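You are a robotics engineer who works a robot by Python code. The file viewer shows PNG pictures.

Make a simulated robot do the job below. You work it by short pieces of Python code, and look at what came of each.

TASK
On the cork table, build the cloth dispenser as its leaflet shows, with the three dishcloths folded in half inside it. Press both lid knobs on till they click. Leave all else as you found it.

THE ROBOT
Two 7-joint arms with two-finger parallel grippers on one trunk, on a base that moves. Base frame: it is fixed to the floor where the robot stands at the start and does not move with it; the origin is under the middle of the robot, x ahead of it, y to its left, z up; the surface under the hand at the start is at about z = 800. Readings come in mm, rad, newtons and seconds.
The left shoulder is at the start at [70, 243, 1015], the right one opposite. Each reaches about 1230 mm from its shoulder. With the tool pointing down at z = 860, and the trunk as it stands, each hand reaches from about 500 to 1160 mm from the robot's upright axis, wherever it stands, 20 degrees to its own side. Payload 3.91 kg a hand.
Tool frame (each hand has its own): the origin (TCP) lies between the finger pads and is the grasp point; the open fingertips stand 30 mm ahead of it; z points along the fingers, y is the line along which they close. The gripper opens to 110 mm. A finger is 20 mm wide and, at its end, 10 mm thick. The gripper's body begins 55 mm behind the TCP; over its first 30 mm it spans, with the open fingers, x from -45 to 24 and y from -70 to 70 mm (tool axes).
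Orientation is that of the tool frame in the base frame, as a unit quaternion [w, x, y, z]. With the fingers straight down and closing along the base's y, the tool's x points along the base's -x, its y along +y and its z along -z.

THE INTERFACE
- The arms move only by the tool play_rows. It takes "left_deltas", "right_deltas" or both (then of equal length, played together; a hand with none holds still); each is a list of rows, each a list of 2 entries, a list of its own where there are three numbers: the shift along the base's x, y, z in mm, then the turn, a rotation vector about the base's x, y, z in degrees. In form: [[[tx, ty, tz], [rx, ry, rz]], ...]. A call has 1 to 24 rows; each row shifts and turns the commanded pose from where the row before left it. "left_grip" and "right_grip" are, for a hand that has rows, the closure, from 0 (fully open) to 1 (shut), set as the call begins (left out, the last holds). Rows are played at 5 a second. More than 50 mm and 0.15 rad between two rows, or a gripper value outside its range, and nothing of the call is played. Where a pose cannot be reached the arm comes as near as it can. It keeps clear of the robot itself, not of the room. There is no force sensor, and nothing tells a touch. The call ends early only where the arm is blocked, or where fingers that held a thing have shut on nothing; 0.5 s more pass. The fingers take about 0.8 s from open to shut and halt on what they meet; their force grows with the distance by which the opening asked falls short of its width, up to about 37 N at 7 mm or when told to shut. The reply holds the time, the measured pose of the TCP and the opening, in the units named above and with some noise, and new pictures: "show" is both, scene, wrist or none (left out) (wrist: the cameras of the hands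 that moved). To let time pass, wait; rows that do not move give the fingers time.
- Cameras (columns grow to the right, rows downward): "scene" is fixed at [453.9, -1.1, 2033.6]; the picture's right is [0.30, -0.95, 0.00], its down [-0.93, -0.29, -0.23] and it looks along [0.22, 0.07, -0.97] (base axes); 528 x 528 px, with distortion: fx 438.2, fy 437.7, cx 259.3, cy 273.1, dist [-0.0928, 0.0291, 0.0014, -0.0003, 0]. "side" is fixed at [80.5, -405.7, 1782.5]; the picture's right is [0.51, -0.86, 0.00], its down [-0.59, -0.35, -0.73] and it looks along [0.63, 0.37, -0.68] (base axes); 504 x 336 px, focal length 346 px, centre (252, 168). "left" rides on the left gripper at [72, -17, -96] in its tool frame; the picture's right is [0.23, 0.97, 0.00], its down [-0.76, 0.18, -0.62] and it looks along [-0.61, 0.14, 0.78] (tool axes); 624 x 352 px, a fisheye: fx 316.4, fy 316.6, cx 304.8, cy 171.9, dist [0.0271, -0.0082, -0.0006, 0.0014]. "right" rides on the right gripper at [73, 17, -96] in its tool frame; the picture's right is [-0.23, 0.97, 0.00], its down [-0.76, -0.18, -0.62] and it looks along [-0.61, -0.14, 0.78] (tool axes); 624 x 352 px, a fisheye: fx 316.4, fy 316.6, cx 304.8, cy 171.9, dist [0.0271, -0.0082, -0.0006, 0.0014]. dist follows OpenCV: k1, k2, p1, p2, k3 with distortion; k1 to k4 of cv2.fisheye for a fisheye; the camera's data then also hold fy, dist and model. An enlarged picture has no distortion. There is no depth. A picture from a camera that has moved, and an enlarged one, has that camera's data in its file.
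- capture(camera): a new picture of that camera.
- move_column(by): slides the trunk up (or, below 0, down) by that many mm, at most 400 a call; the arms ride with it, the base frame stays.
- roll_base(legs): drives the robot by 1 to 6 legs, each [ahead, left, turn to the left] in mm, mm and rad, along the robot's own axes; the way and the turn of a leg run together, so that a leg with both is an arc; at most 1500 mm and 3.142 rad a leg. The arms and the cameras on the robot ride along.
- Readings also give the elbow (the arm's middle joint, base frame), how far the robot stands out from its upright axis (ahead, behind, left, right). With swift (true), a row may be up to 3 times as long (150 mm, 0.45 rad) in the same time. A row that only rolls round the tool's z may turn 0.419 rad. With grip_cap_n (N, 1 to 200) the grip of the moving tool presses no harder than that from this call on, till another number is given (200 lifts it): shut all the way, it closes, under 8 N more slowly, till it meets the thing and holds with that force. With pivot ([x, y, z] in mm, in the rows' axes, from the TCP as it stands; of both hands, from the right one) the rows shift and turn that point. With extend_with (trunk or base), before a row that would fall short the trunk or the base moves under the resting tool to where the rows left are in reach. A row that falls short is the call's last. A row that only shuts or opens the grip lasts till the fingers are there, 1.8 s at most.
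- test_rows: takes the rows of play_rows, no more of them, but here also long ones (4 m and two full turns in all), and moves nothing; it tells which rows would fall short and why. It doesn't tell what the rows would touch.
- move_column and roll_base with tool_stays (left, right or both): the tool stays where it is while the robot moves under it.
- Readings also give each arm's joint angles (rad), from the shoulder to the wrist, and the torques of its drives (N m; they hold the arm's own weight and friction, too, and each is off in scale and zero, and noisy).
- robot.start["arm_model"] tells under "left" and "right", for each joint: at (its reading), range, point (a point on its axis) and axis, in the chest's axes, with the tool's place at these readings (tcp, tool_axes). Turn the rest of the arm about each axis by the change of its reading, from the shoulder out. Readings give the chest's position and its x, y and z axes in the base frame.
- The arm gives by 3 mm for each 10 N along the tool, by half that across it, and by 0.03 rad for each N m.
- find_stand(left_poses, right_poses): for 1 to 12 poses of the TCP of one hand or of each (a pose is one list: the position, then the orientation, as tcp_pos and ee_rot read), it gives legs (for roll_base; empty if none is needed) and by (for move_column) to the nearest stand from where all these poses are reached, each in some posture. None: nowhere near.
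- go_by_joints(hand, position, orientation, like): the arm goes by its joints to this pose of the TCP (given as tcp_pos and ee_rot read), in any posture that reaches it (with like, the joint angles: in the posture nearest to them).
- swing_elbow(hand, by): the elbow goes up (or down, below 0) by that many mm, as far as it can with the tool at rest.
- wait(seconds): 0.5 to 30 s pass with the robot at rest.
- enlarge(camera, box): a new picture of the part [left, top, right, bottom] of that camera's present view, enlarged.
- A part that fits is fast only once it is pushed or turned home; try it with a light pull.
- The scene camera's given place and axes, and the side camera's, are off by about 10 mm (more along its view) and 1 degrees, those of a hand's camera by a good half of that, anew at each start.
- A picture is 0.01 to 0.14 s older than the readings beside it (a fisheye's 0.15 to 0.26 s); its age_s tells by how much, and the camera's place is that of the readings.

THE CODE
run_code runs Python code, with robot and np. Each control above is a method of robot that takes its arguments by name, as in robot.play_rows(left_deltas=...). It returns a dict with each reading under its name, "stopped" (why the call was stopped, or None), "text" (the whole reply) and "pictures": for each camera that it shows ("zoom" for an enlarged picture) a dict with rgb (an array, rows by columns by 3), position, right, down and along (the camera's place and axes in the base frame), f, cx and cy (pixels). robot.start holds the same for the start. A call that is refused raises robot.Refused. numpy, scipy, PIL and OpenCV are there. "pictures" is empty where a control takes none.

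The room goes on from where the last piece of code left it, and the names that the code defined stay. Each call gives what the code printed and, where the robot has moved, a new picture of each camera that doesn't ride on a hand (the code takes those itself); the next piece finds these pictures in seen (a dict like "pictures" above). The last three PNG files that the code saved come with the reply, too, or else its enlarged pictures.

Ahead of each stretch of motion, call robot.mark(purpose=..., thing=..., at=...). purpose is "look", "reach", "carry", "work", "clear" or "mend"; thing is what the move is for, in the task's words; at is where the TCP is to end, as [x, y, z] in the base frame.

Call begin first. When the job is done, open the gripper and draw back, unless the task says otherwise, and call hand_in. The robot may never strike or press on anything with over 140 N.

Request:
begin()

```text
The code runs in /workdir/runs/start0.
time: 0.0
left_tcp_pos: [702.5, 147.7, 1034.7]
left_ee_rot: [0.0, 0.0, 1.0, 0.001]
left_gripper_width: 110.0
left_joint angles: [1.906, 0.759, -1.571, 1.902, 1.871, -1.703, 1.164]
left_joint torques: [39.74, -7.64, 18.59, -3.07, -0.45, -0.56, -0.23]
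left_elbow: [464.0, 588.0, 1153.0]
right_tcp_pos: [671.3, -339.1, 956.7]
right_ee_rot: [-0.001, 0.0, 1.0, 0.0]
right_gripper_width: 110.0
right_joint angles: [1.826, 1.11, -1.599, 2.025, 1.754, -1.696, 0.923]
right_joint torques: [36.1, -6.02, 21.78, -3.56, 0.11, 0.1, 0.22]
right_elbow: [335.0, -711.0, 1083.0]
trunk travel left (down, up): [-460.0, 480.0]
robot x, y, heading: [1.5, -2.9, 0.001]
stands out: [760.0, 270.0, 660.0, 800.0]
chest position: [9.1, -1.3, 1014.2]
chest axes: [[1.0, 0.0001, -0.0089], [-0.0001, 1.0, 0.0013], [0.0089, -0.0013, 1.0]]
at 0 s; pictures: scene, side
```

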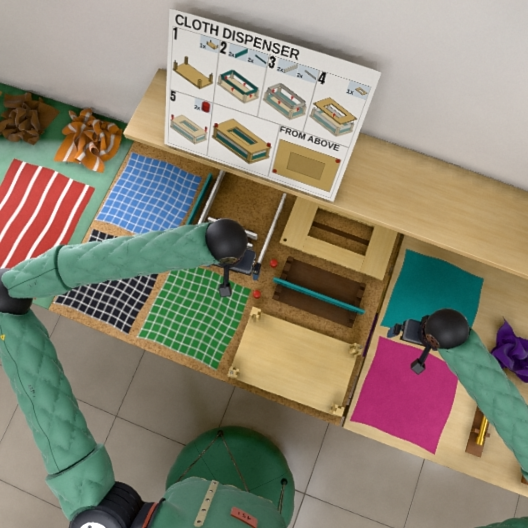

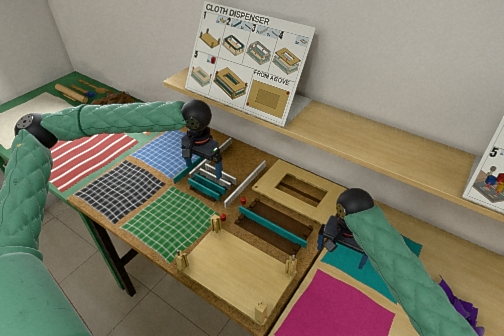

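```python
import numpy as np, cv2, os
from PIL import Image
print(robot.start.keys())
print(robot.start['arm_model'])
print(robot.start['pictures'].keys())
def sv(p,name):
    Image.fromarray(p['rgb'] if isinstance(p,dict) else p).save(name)
r=robot.enlarge(camera='scene',box=[160,0,390,210]); z=r['pictures']['zoom']; print(r['text']); print({k:v for k,v in z.items() if k!='rgb'}, z['rgb'].shape); sv(z,'a.png')
r=robot.enlarge(camera='side',box=[180,0,320,130]); sv(r['pictures']['zoom'],'b.png')
r=robot.enlarge(camera='scene',box=[170,160,410,430]); sv(r['pictures']['zoom'],'c.png')
print(os.getcwd())
```

```text
dict_keys(['stopped', 'text', 'time', 'left_tcp_pos', 'left_ee_rot', 'left_gripper_width', 'left_joint angles', 'left_joint torques', 'left_elbow', 'right_tcp_pos', 'right_ee_rot', 'right_gripper_width', 'right_joint angles', 'right_joint torques', 'right_elbow', 'trunk travel left (down, up)', 'robot x, y, heading', 'stands out', 'chest position', 'chest axes', 'pictures', 'arm_model'])
{'left': {'at': [1.90642, 0.75939, -1.57132, 1.90311, 1.87029, -1.70396, 1.16431], 'range': [[-1.15192, 2.96706], [-0.40143, 2.56563], [-2.56563, 2.56563], [0.03491, 2.51327], [-2.86234, 2.86234], [-2.00713, 2.00713], [-3.00197, 3.00197]], 'point': [[60.9, 157.1, 1.1], [60.9, 243.8, 1.0], [171.7, 355.5, 40.6], [454.1, 589.4, 141.7], [548.2, 459.4, 175.5], [680.6, 150.5, 223.2], [681.6, 150.4, 168.2]], 'axis': [[0.0, -1.0, 0.0013], [-0.3378, 0.0012, 0.9412], [-0.6826, -0.6888, -0.2441], [0.3375, -0.0008, -0.9413], [-0.39, 0.91, -0.1406], [-0.9182, -0.3959, -0.0154], [-0.0173, 0.0012, 0.9998]], 'slides': [False, False, False, False, False, False, False], 'tcp': [683.9, 150.2, 33.3], 'tool_axes': [[-0.9998, -0.0005, -0.0173], [-0.0005, 1.0, -0.0013], [0.0173, -0.0012, -0.9998]]},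 'right': {'at': [1.82474, 1.11055, -1.59907, 2.02511, 1.7544, -1.69629, 0.92415], 'range': [[-1.15192, 2.96706], [-0.40143, 2.56563], [-2.56563, 2.56563], [0.03491, 2.51327], [-2.86234, 2.86234], [-2.00713, 2.00713], [-3.00197, 3.00197]], 'point': [[60.9, -154.6, 1.5], [60.9, -241.2, 1.6], [130.5, -386.6, 20.5], [325.2, -709.2, 72.2], [448.9, -605.3, 100.7], [651.0, -336.3, 145.9], [651.9, -336.5, 90.9]], 'axis': [[0.0, -1.0, 0.0013], [0.2599, -0.0012, -0.9656], [0.4289, -0.8958, 0.1166], [-0.2354, 0.0137, 0.9718], [0.5955, 0.7922, 0.133], [0.7981, -0.6023, 0.014], [0.0159, -0.0021, -0.9999]], 'slides': [False, False, False, False, False, False, False], 'tcp': [654.0, -336.7, -44.1], 'tool_axes': [[-0.9999, -0.0003, -0.0159], [-0.0002, 1.0, -0.0021], [0.0159, -0.0021, -0.9999]]}}
dict_keys(['scene', 'right', 'left', 'side'])
2.20 times; it has an f, cx and cy of its own
{'position': array([ 4.5390e+02, -1.1000e+00,  2.0336e+03]), 'right': array([ 0.2965, -0.955 ,  0.    ]), 'down': array([-0.9285, -0.2883, -0.2341]), 'along': array([ 0.2235,  0.0694, -0.9722]), 'f': 964.4, 'cx': 227.3, 'cy': 642.8, 'age_s': 0.09} (528, 528, 3)
/workdir/runs/start0
at 0 s; pictures: a.png, b.png, c.png
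```

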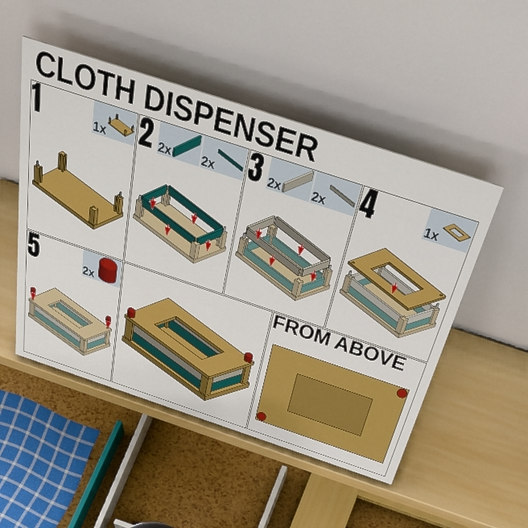

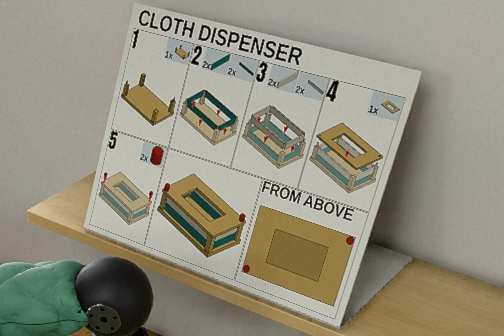

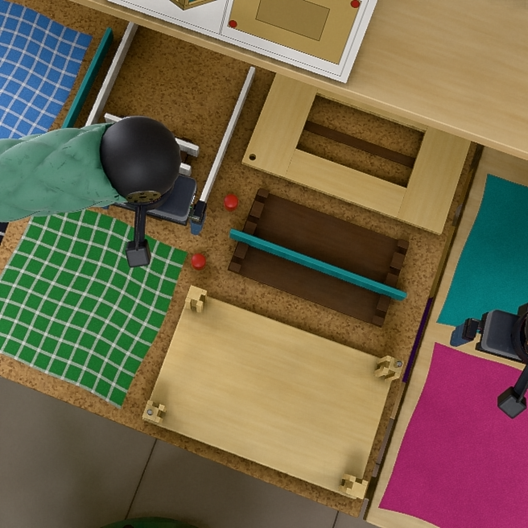

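```python
def zoom(cam,box,name=None,scale=1):
    r=robot.enlarge(camera=cam,box=list(box)); z=r['pictures']['zoom']
    if name:
        im=z['rgb']
        if scale!=1: im=cv2.resize(im,None,fx=scale,fy=scale,interpolation=cv2.INTER_CUBIC)
        sv(im,name)
    return z
zoom('scene',[165,25,265,125],'a.png',2)
zoom('scene',[255,45,370,145],'b.png',2)
zoom('scene',[165,85,285,185],'c.png',2)
```

```text
at 0 s; pictures: a.png, b.png, c.png
```

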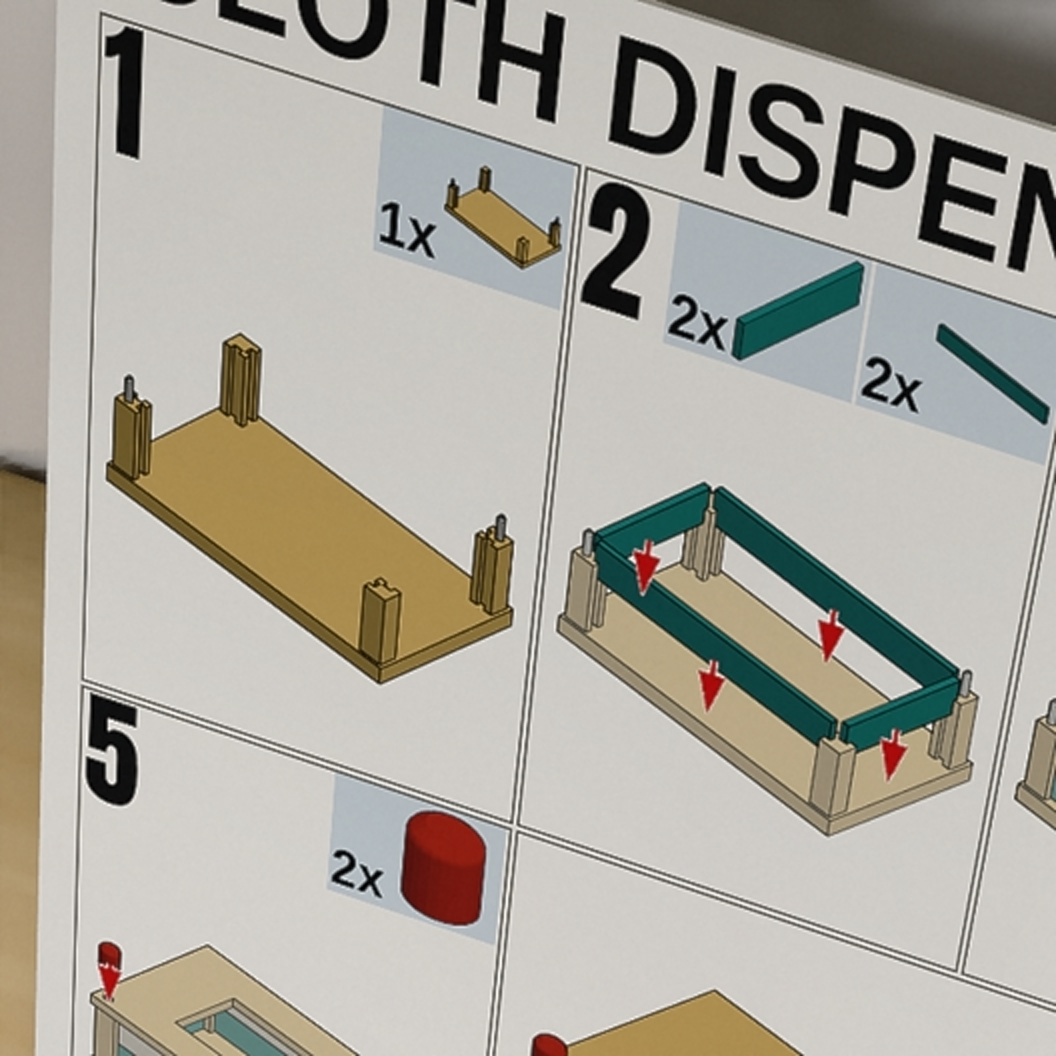

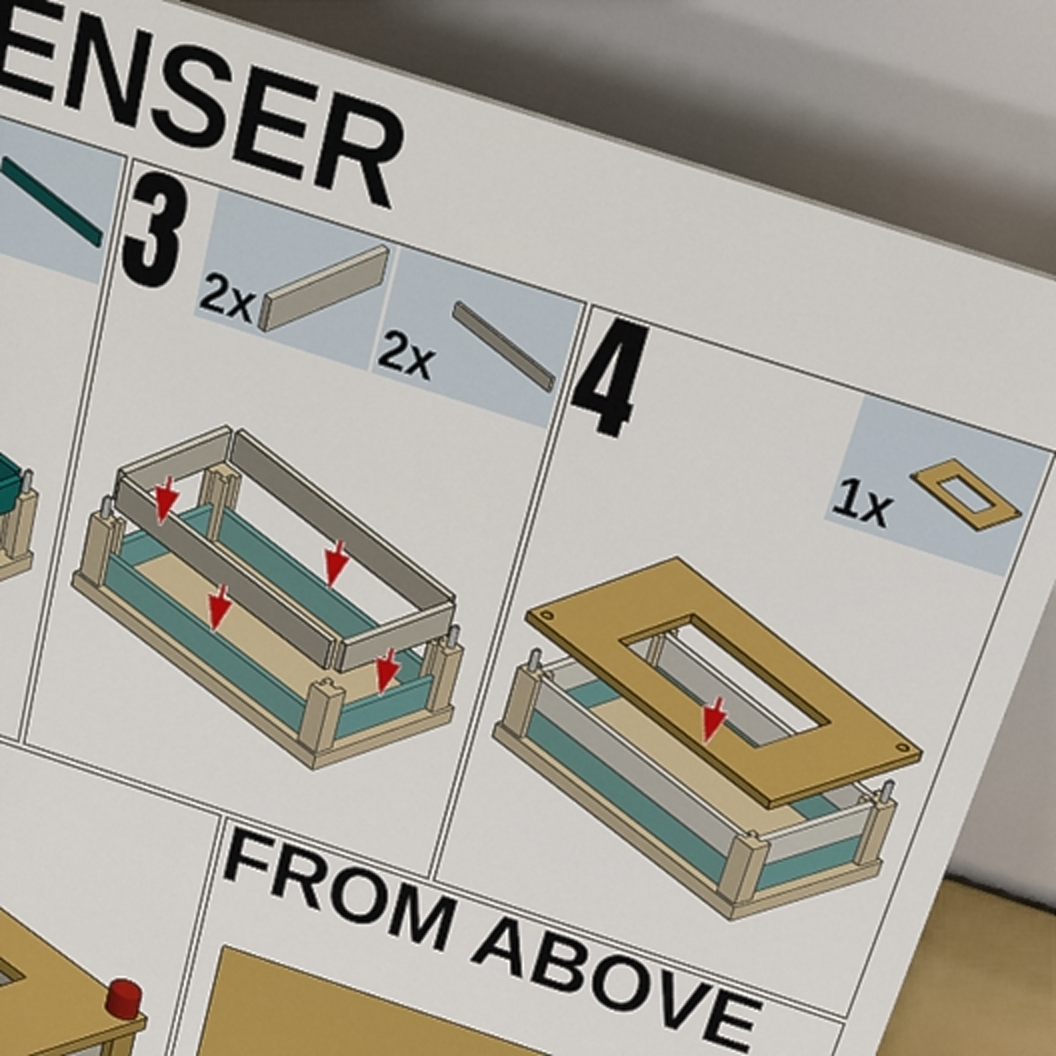

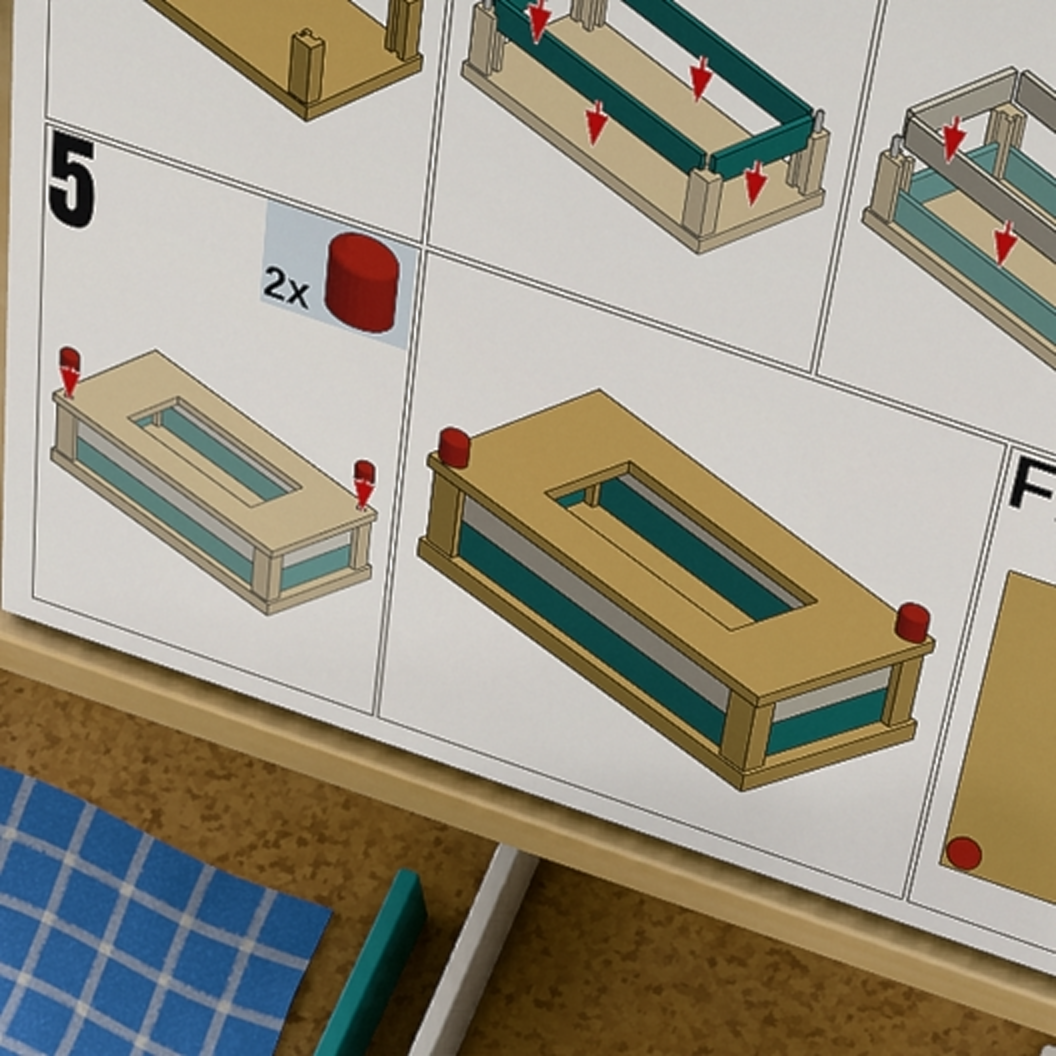

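```python
zoom('side',[160,140,280,240],'a.png',2)
zoom('side',[160,190,330,336],'b.png',2)
l=robot.capture(camera='left')['pictures']['left']; r=robot.capture(camera='right')['pictures']['right']
sv(cv2.resize(np.vstack([l['rgb'],r['rgb']]),None,fx=1.7,fy=1.7,interpolation=cv2.INTER_CUBIC),'c.png')
print({k:v for k,v in l.items() if k!='rgb'})
print({k:v for k,v in robot.start['pictures']['scene'].items() if k!='rgb'})
print({k:v for k,v in robot.start['pictures']['side'].items() if k!='rgb'})
```

```text
{'position': array([ 630.3,  129.8, 1130.9]), 'right': array([-0.2289,  0.9734,  0.0026]), 'down': array([0.7614, 0.1773, 0.6236]), 'along': array([ 0.6066,  0.1447, -0.7817]), 'f': 316.4, 'cx': 304.8, 'cy': 171.9, 'fy': 316.6, 'dist': array([ 0.0271, -0.0082, -0.0006,  0.0014]), 'model': 'fisheye', 'age_s': 0.176}
{'position': array([ 4.5390e+02, -1.1000e+00,  2.0336e+03]), 'right': array([ 0.2965, -0.955 ,  0.    ]), 'down': array([-0.9285, -0.2883, -0.2341]), 'along': array([ 0.2235,  0.0694, -0.9722]), 'f': 438.2, 'cx': 259.3, 'cy': 273.1, 'fy': 437.7, 'dist': array([-0.0928,  0.0291,  0.0014, -0.0003,  0.    ]), 'model': 'radial', 'age_s': 0.09}
{'position': array([  80.5, -405.7, 1782.5]), 'right': array([ 0.5076, -0.8616,  0.    ]), 'down': array([-0.5868, -0.3457, -0.7322]), 'along': array([ 0.6308,  0.3716, -0.6811]), 'f': 345.9, 'cx': 252.0, 'cy': 168.0, 'age_s': 0.085}
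at 0 s; pictures: a.png, b.png, c.png
```

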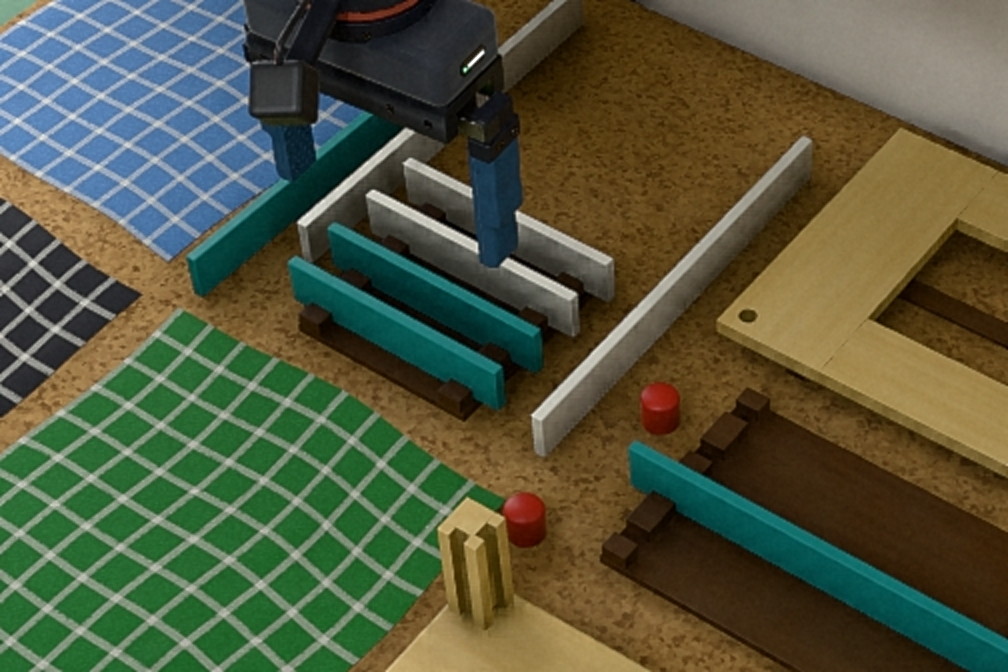

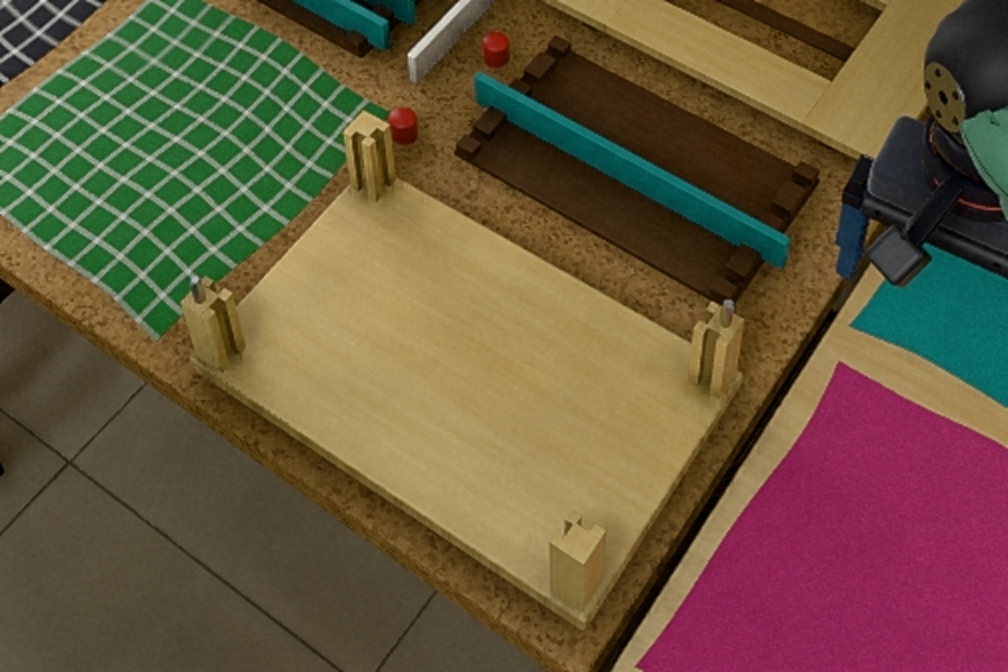

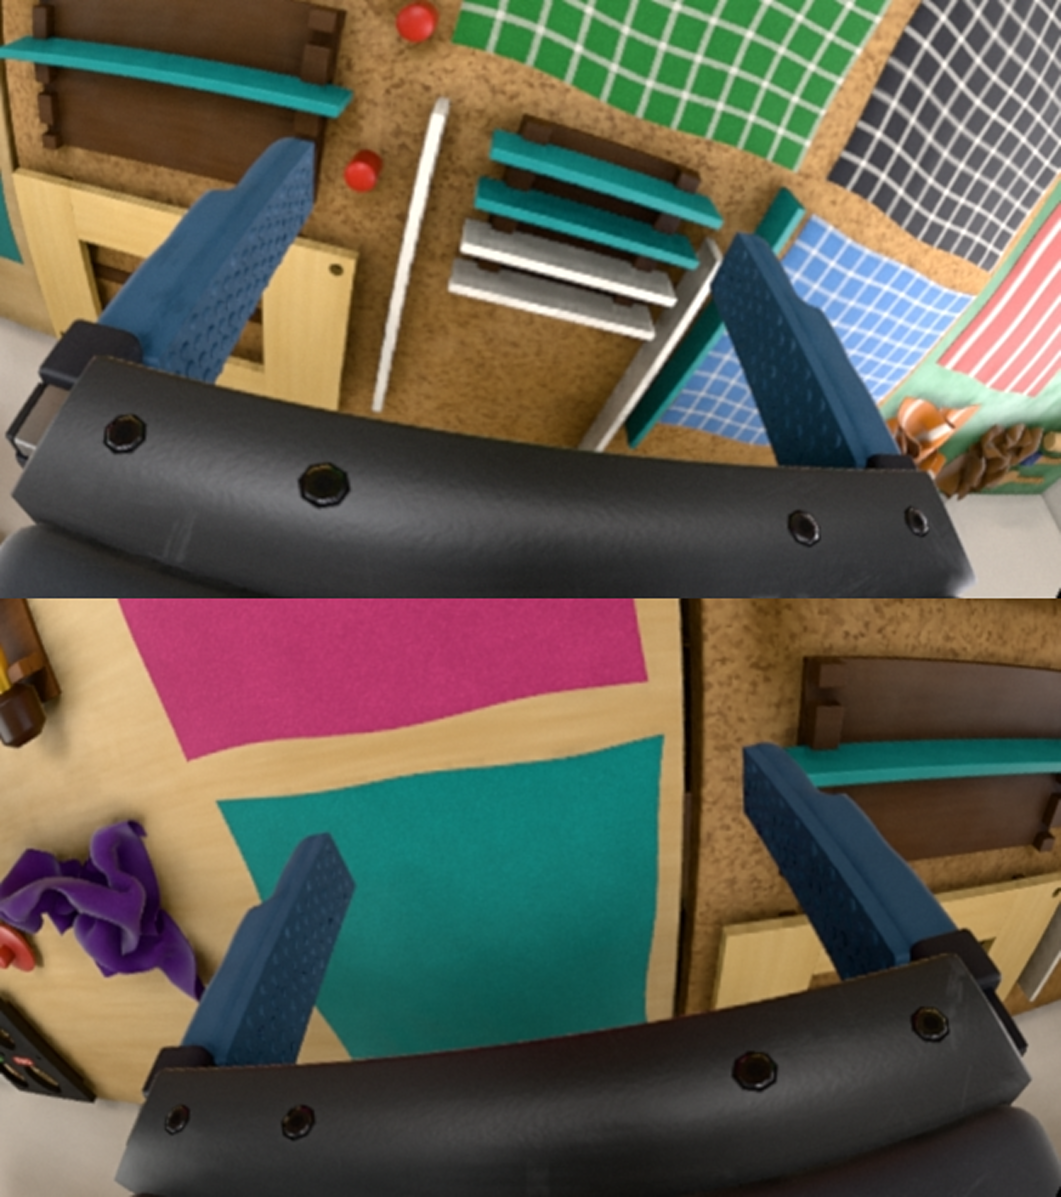

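```python
from scipy.spatial.transform import Rotation as Rot
from scipy.optimize import least_squares
np.set_printoptions(precision=2,suppress=True,linewidth=160)
def camR(p):
    M=np.array([p['right'],p['down'],p['along']],float)
    U,S,V=np.linalg.svd(M); return U@V
def proj(p,X):
    X=np.atleast_2d(np.array(X,float)); c=(X-p['position'])@camR(p).T
    f=p['f']; fy=p.get('fy',f); m=p.get('model')
    if m=='fisheye':
        r=np.hypot(c[:,0],c[:,1]); th=np.arctan2(r,c[:,2]); k=p['dist']
        td=th*(1+k[0]*th**2+k[1]*th**4+k[2]*th**6+k[3]*th**8); s=td/np.maximum(r,1e-9)
        x=c[:,0]*s;y=c[:,1]*s
    else:
        x=c[:,0]/c[:,2];y=c[:,1]/c[:,2]
        if m=='radial':
            k1,k2,p1,p2,k3=p['dist']; r2=x*x+y*y; a=1+k1*r2+k2*r2**2+k3*r2**3
            x,y=x*a+2*p1*x*y+p2*(r2+2*x*x), y*a+p1*(r2+2*y*y)+2*p2*x*y
    return np.c_[f*x+p['cx'],fy*y+p['cy']]
def ray(p,uv):
    uv=np.atleast_2d(np.array(uv,float)); f=p['f']; fy=p.get('fy',f); m=p.get('model')
    x=(uv[:,0]-p['cx'])/f; y=(uv[:,1]-p['cy'])/fy
    if m=='fisheye':
        td=np.hypot(x,y); th=td.copy(); k=p['dist']
        for i in range(20): th=td/(1+k[0]*th**2+k[1]*th**4+k[2]*th**6+k[3]*th**8)
        s=np.sin(th)/np.maximum(td,1e-9); d=np.c_[x*s,y*s,np.cos(th)]
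    else:
        if m=='radial':
            q=cv2.undistortPoints(np.c_[x,y].reshape(-1,1,2),np.eye(3),np.array(p['dist'])).reshape(-1,2); x,y=q[:,0],q[:,1]
        d=np.c_[x,y,np.ones(len(x))]; d/=np.linalg.norm(d,axis=1)[:,None]
    return d@camR(p)
def onz(p,uv,z):
    d=ray(p,uv); t=(z-p['position'][2])/d[:,2]; o=p['position']+d*t[:,None]
    return o[0] if len(o)==1 else o
def tri(obs):
    A=np.zeros((3,3));b=np.zeros(3)
    for p,uv in obs:
        d=ray(p,uv)[0]; M=np.eye(3)-np.outer(d,d); A+=M; b+=M@p['position']
    X=np.linalg.solve(A,b)
    return X,[float(np.linalg.norm(np.cross(ray(p,uv)[0],X-p['position']))) for p,uv in obs]
def ortho(p,x0,x1,y0,y1,z,s=2,grid=50,name=None):
    # picture: up=+x, left=+y
    W=int((y1-y0)*s);H=int((x1-x0)*s)
    ys=y1-np.arange(W)/s; xs=x1-np.arange(H)/s
    XX,YY=np.meshgrid(xs,ys,indexing='ij')
    uv=proj(p,np.c_[XX.ravel(),YY.ravel(),np.full(XX.size,z)]).astype(np.float32).reshape(H,W,2)
    im=cv2.remap(p['rgb'],uv[...,0],uv[...,1],cv2.INTER_CUBIC)
    if grid:
        ov=im.copy()
        for x in np.arange(np.ceil(x0/grid)*grid,x1,grid):
            v=int(round((x1-x)*s)); cv2.line(ov,(0,v),(W,v),(255,255,0),1)
        for y in np.arange(np.ceil(y0/grid)*grid,y1,grid):
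            u=int(round((y1-y)*s)); cv2.line(ov,(u,0),(u,H),(255,255,0),1)
        im=cv2.addWeighted(ov,.35,im,.65,0)
        for x in np.arange(np.ceil(x0/grid)*grid,x1,grid):
            v=int(round((x1-x)*s)); cv2.putText(im,'%d'%x,(2,v-2),0,.4,(255,255,255),1)
        for y in np.arange(np.ceil(y0/grid)*grid,y1,grid):
            u=int(round((y1-y)*s)); cv2.putText(im,'%d'%y,(u+2,12),0,.4,(255,255,255),1)
    if name: sv(im,name)
    return im
S0=zoom('scene',[40,120,420,440]); D0=zoom('side',[50,110,350,336])
ortho(S0,300,1150,-350,750,800,1,50,'a.png'); ortho(D0,300,1150,-350,750,800,1,50,'b.png')
L0=l; R0=r
ortho(L0,500,1150,-350,750,800,1,50,'c.png');
```

```text
at 0 s; pictures: a.png, b.png, c.png
```

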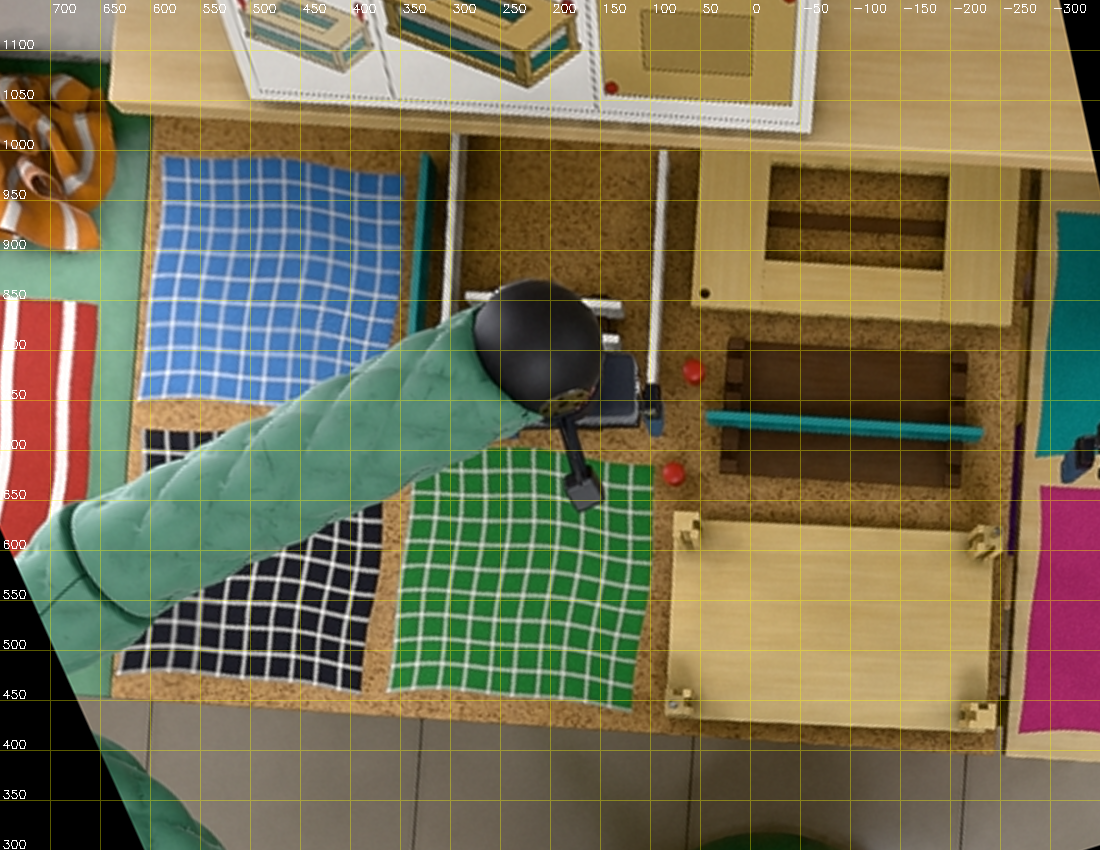

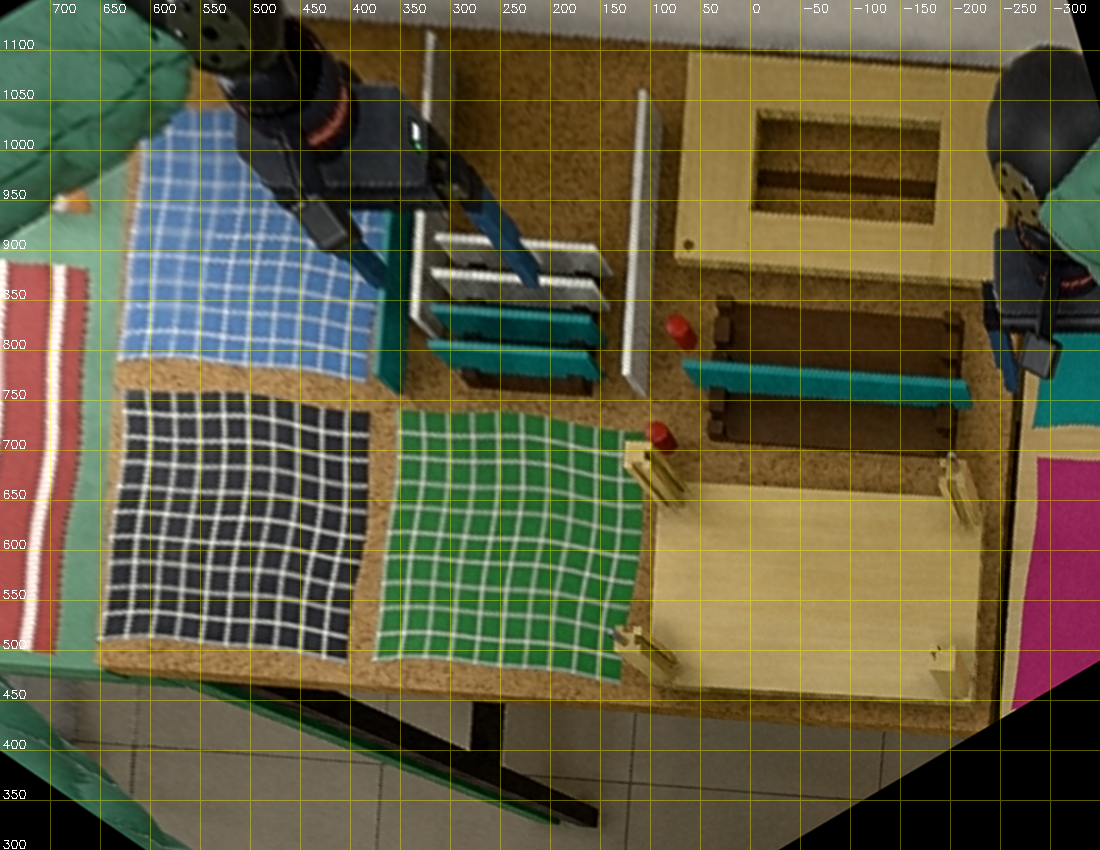

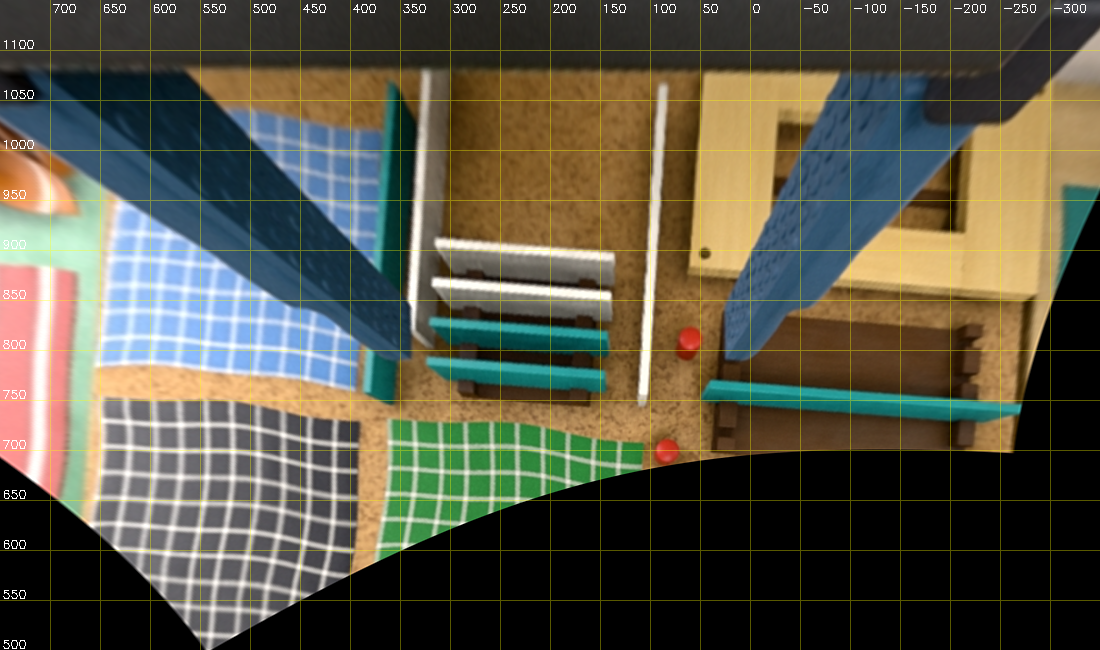

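```python
import time,pickle
def mosaic(cam,box,tile,step=None):
    l,t,r,b=box; tw,th=tile; zs=[]
    nx=int(np.ceil((r-l-tw)/(tw*0.88)))+1; ny=int(np.ceil((b-t-th)/(th*0.88)))+1
    for v in np.linspace(t,b-th,max(ny,1)):
        for u in np.linspace(l,r-tw,max(nx,1)):
            zs.append(zoom(cam,[int(u),int(v),int(u)+tw,int(v)+th]))
    return zs
def merge(zs,f=None):
    f=f or np.median([z['f'] for z in zs])
    ext=[]
    for z in zs:
        h,w=z['rgb'].shape[:2]; s=f/z['f']
        ext.append([(-z['cx'])*s,(-z['cy'])*s,(w-1-z['cx'])*s,(h-1-z['cy'])*s])
    ext=np.array(ext); u0,v0=np.floor(ext[:,:2].min(0)); u1,v1=np.ceil(ext[:,2:].max(0))
    W=int(u1-u0+1);H=int(v1-v0+1); acc=np.zeros((H,W,3),np.float32); wt=np.zeros((H,W),np.float32)
    for z in zs:
        h,w=z['rgb'].shape[:2]; s=f/z['f']
        M=np.array([[s,0,-z['cx']*s-u0],[0,s,-z['cy']*s-v0]])
        wy=np.minimum(np.arange(h),np.arange(h)[::-1]).clip(0,30); wx=np.minimum(np.arange(w),np.arange(w)[::-1]).clip(0,30)
        ww=cv2.warpAffine(np.outer(wy,wx).astype(np.float32),M,(W,H))
        acc+=cv2.warpAffine(z['rgb'].astype(np.float32),M,(W,H),flags=cv2.INTER_CUBIC)*ww[...,None]; wt+=ww
    o=dict(zs[0]); o.update(rgb=(acc/np.maximum(wt,1e-6)[...,None]).clip(0,255).astype(np.uint8),f=f,cx=-u0,cy=-v0)
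    return o
t=time.time()
zs=mosaic('scene',[50,130,420,440],(88,88)); print(len(zs),time.time()-t,[(z['f'],z['cx'],z['cy']) for z in zs[:6]])
SM=merge(zs)
zd=mosaic('side',[60,110,360,336],(84,56)); print(len(zd),time.time()-t,[(z['f'],z['cx'],z['cy']) for z in zd[:6]])
DM=merge(zd)
print(SM['rgb'].shape,DM['rgb'].shape)
sv(SM,'a.png'); sv(DM,'b.png')
z=zoom('left',[200,40,420,164],'c.png'); print({k:v for k,v in z.items() if k!='rgb'})
```

```text
20 5.97050666809082 [(2476.8, 1219.5, 839.5), (2547.1, 826.4, 849.9), (2572.4, 408.5, 852.5), (2564.7, -7.4, 851.5), (2529.8, -421.7, 847.7), (2515.1, 1229.2, 412.6)]
20 11.4861900806427 [(2075.5, 1152.0, 348.0), (2075.5, 720.0, 348.0), (2075.5, 288.0, 348.0), (2075.5, -144.0, 348.0), (2075.5, 1152.0, 96.0), (2075.5, 720.0, 96.0)]
(1879, 2225, 3) (1356, 1800, 3)
{'position': array([ 630.3,  129.8, 1130.9]), 'right': array([-0.23,  0.97,  0.  ]), 'down': array([0.76, 0.18, 0.62]), 'along': array([ 0.61,  0.14, -0.78]), 'f': 814.8, 'cx': 295.8, 'cy': 509.7, 'age_s': 0.176}
at 0 s; pictures: b.png, c.png
```

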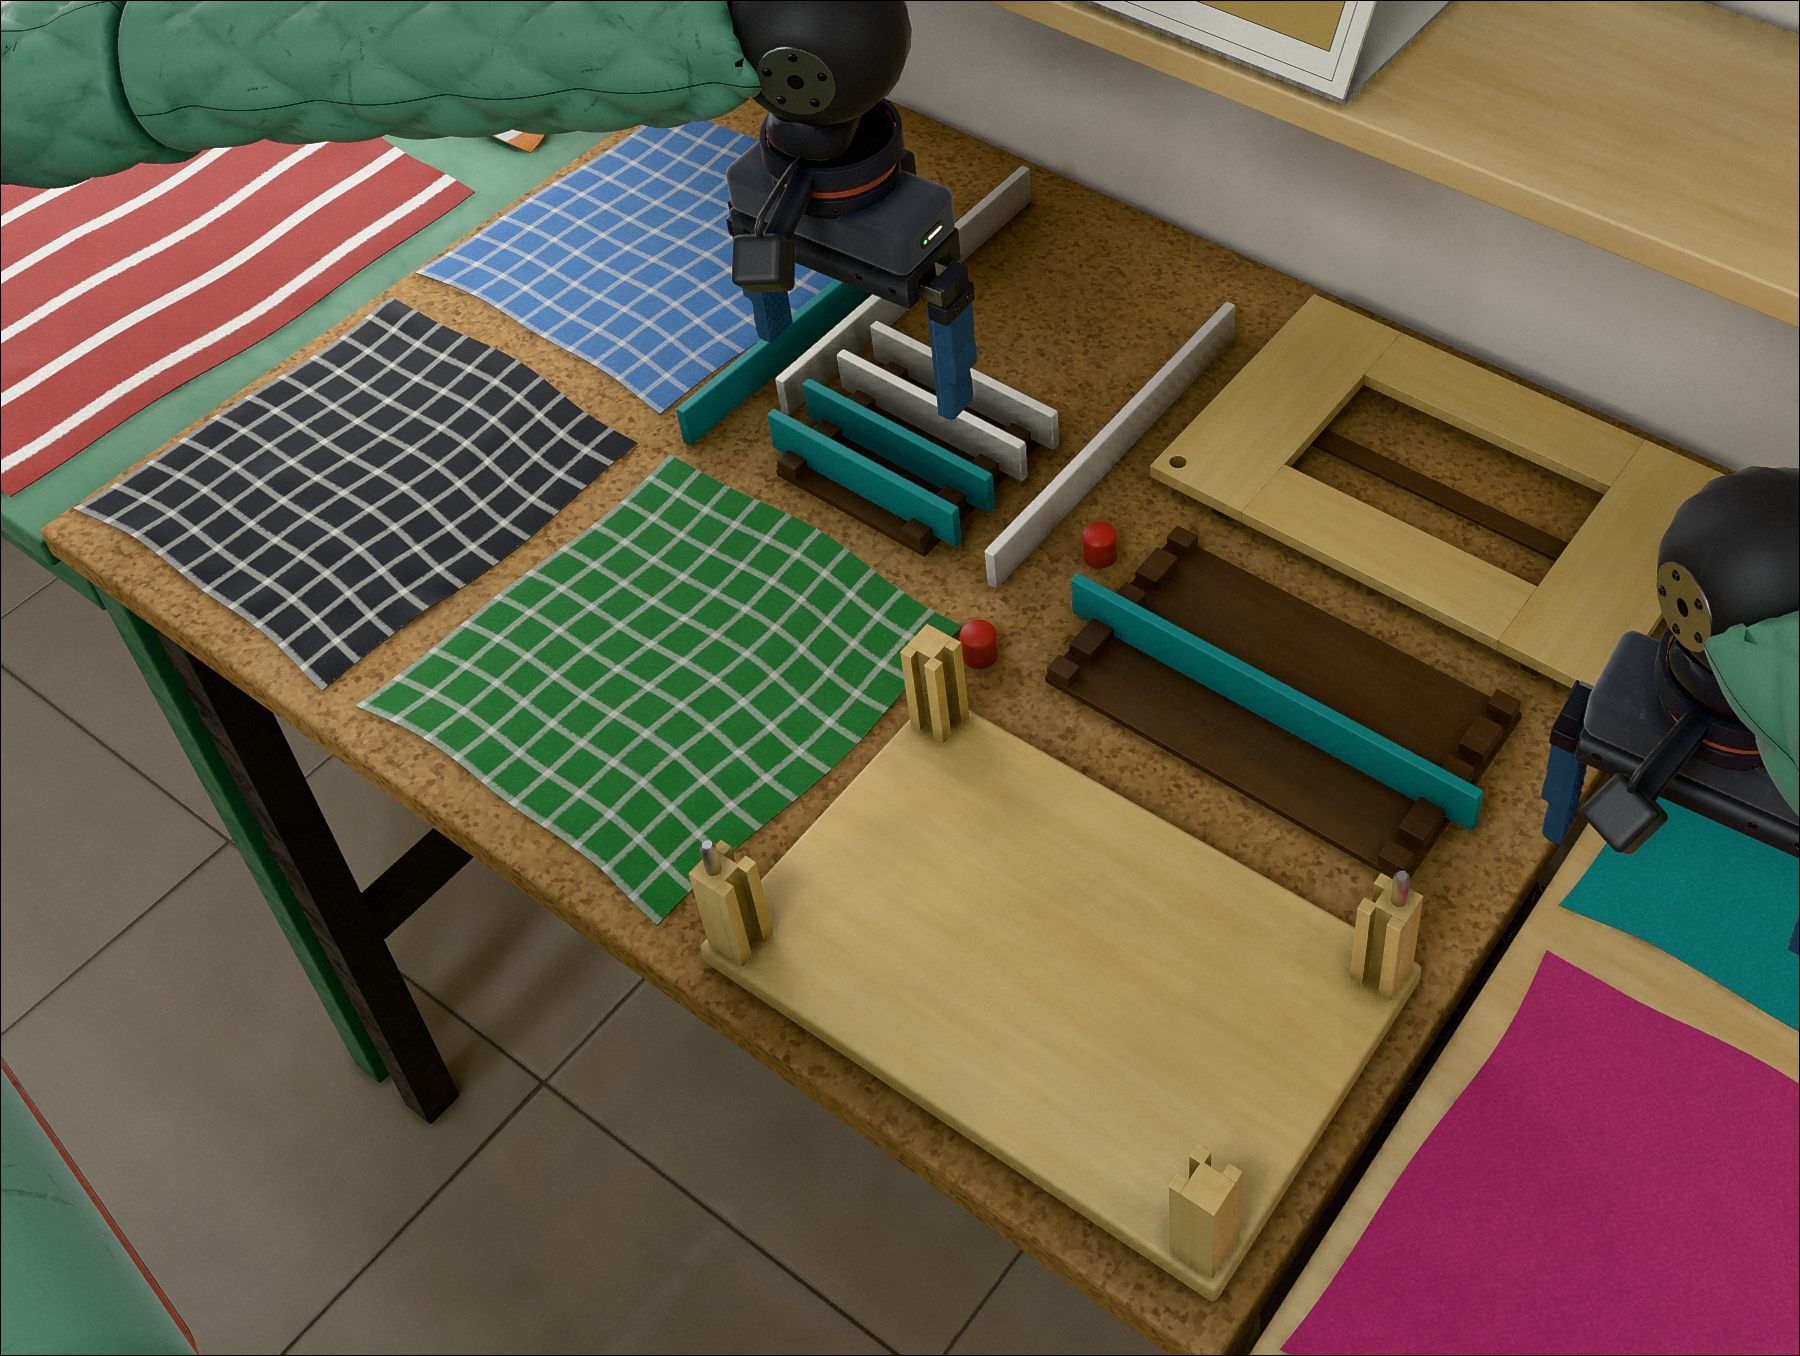

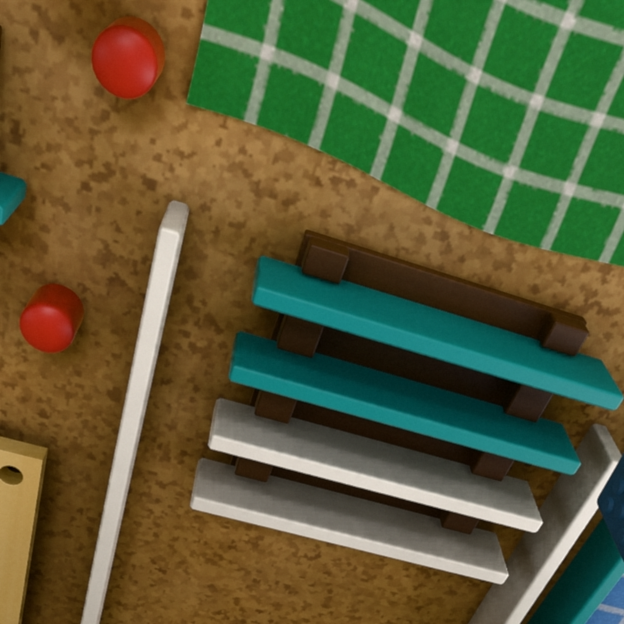

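View /workdir/runs/start0/a.png

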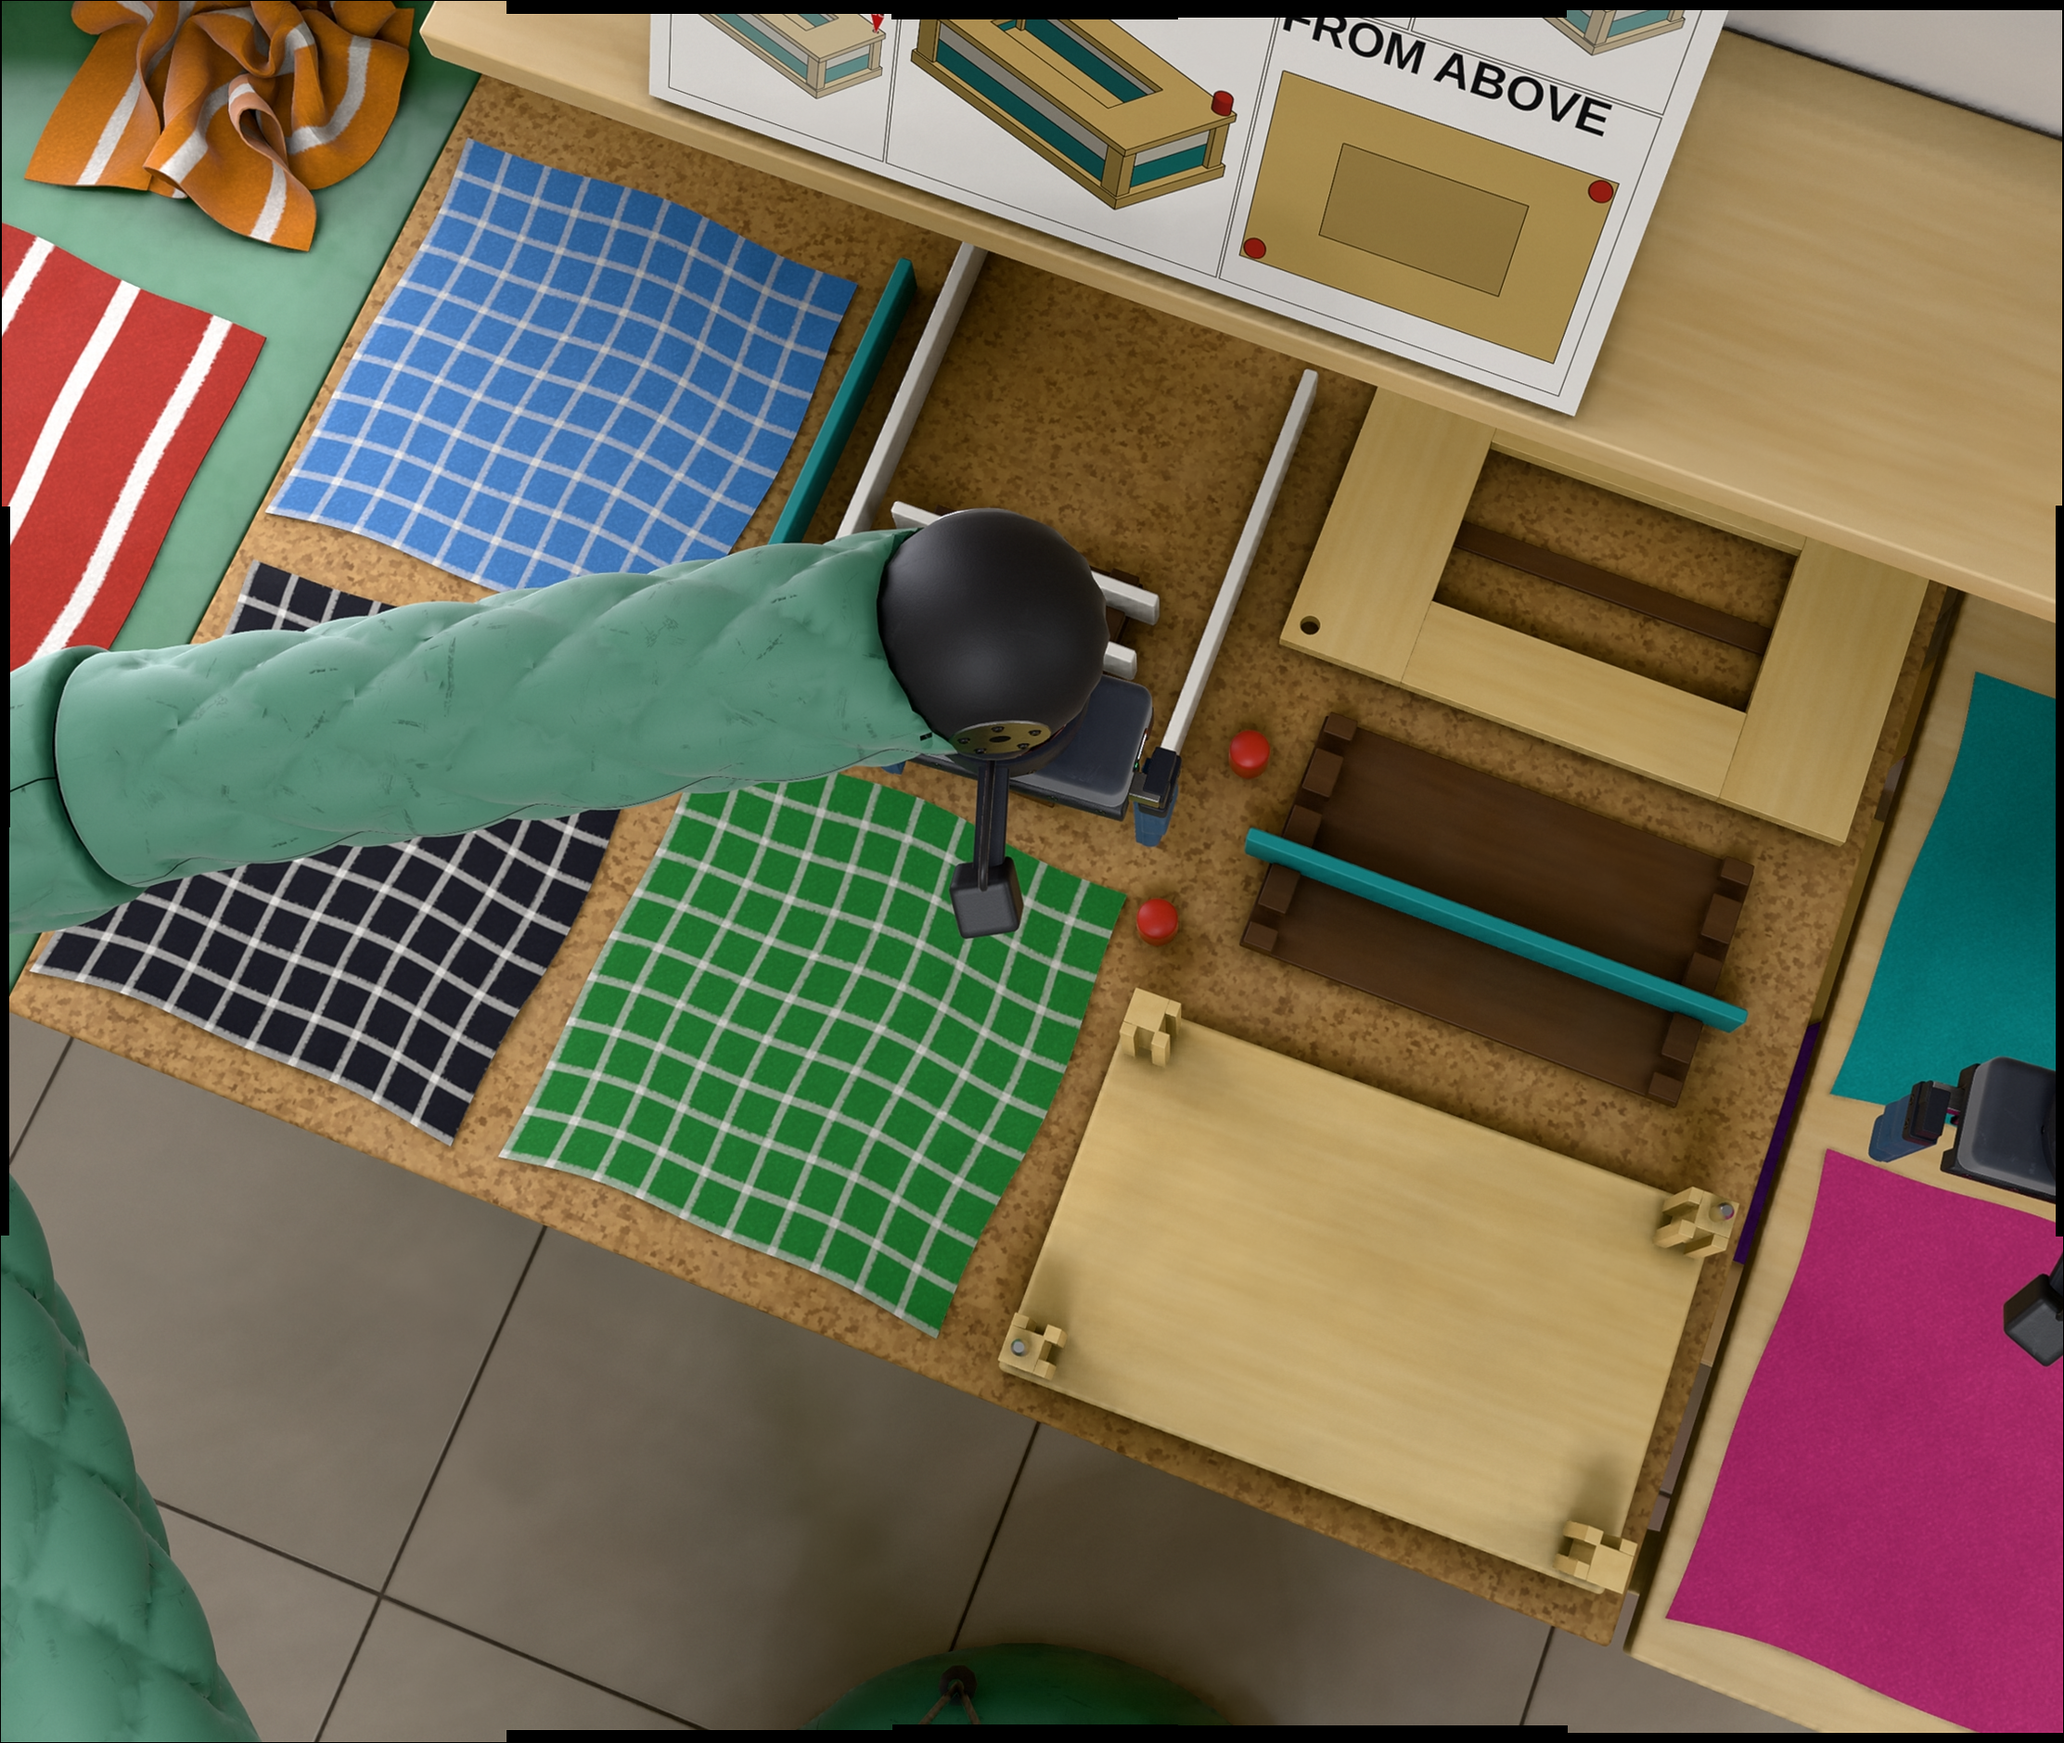

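```python
r=robot.capture(camera='left'); print(r.keys()); print(r['text'])
r=robot.enlarge(camera='left',box=[0,0,200,200]); print(r.keys()); 
P=[];
for i in range(6):
    p=robot.capture(camera='left')['pictures']['left']; print(p['position'],np.round(p['along'],4).tolist(),np.round(p['right'],4).tolist())
for b in [[0,0,200,200],[424,0,624,200],[212,0,412,200]]:
    z=zoom('left',b); print(b,z['rgb'].shape,z['f'],z['cx'],z['cy'],z['along'])
```

```text
dict_keys(['stopped', 'text', 'taken', 'pictures'])
taken
dict_keys(['stopped', 'text', '1.52 times; it has an f, cx and cy of its own', 'pictures'])
[ 630.3  129.8 1130.9] [0.6066, 0.1447, -0.7817] [-0.2289, 0.9734, 0.0026]
[ 630.3  129.8 1130.9] [0.6066, 0.1447, -0.7817] [-0.2289, 0.9734, 0.0026]
[ 630.3  129.8 1130.9] [0.6066, 0.1447, -0.7817] [-0.2289, 0.9734, 0.0026]
[ 630.3  129.8 1130.9] [0.6066, 0.1447, -0.7817] [-0.2289, 0.9734, 0.0026]
[ 630.3  129.8 1130.9] [0.6066, 0.1447, -0.7817] [-0.2289, 0.9734, 0.0026]
[ 630.3  129.8 1130.9] [0.6066, 0.1447, -0.7817] [-0.2289, 0.9734, 0.0026]
[0, 0, 200, 200] (624, 624, 3) 482.3 789.5 503.4 [ 0.61  0.14 -0.78]
[424, 0, 624, 200] (624, 624, 3) 438.8 -173.5 496.9 [ 0.61  0.14 -0.78]
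[212, 0, 412, 200] (624, 624, 3) 863.7 287.7 541.4 [ 0.61  0.14 -0.78]
at 0 s; pictures: 063_zoom.png, 064_zoom.png, 065_zoom.png
```

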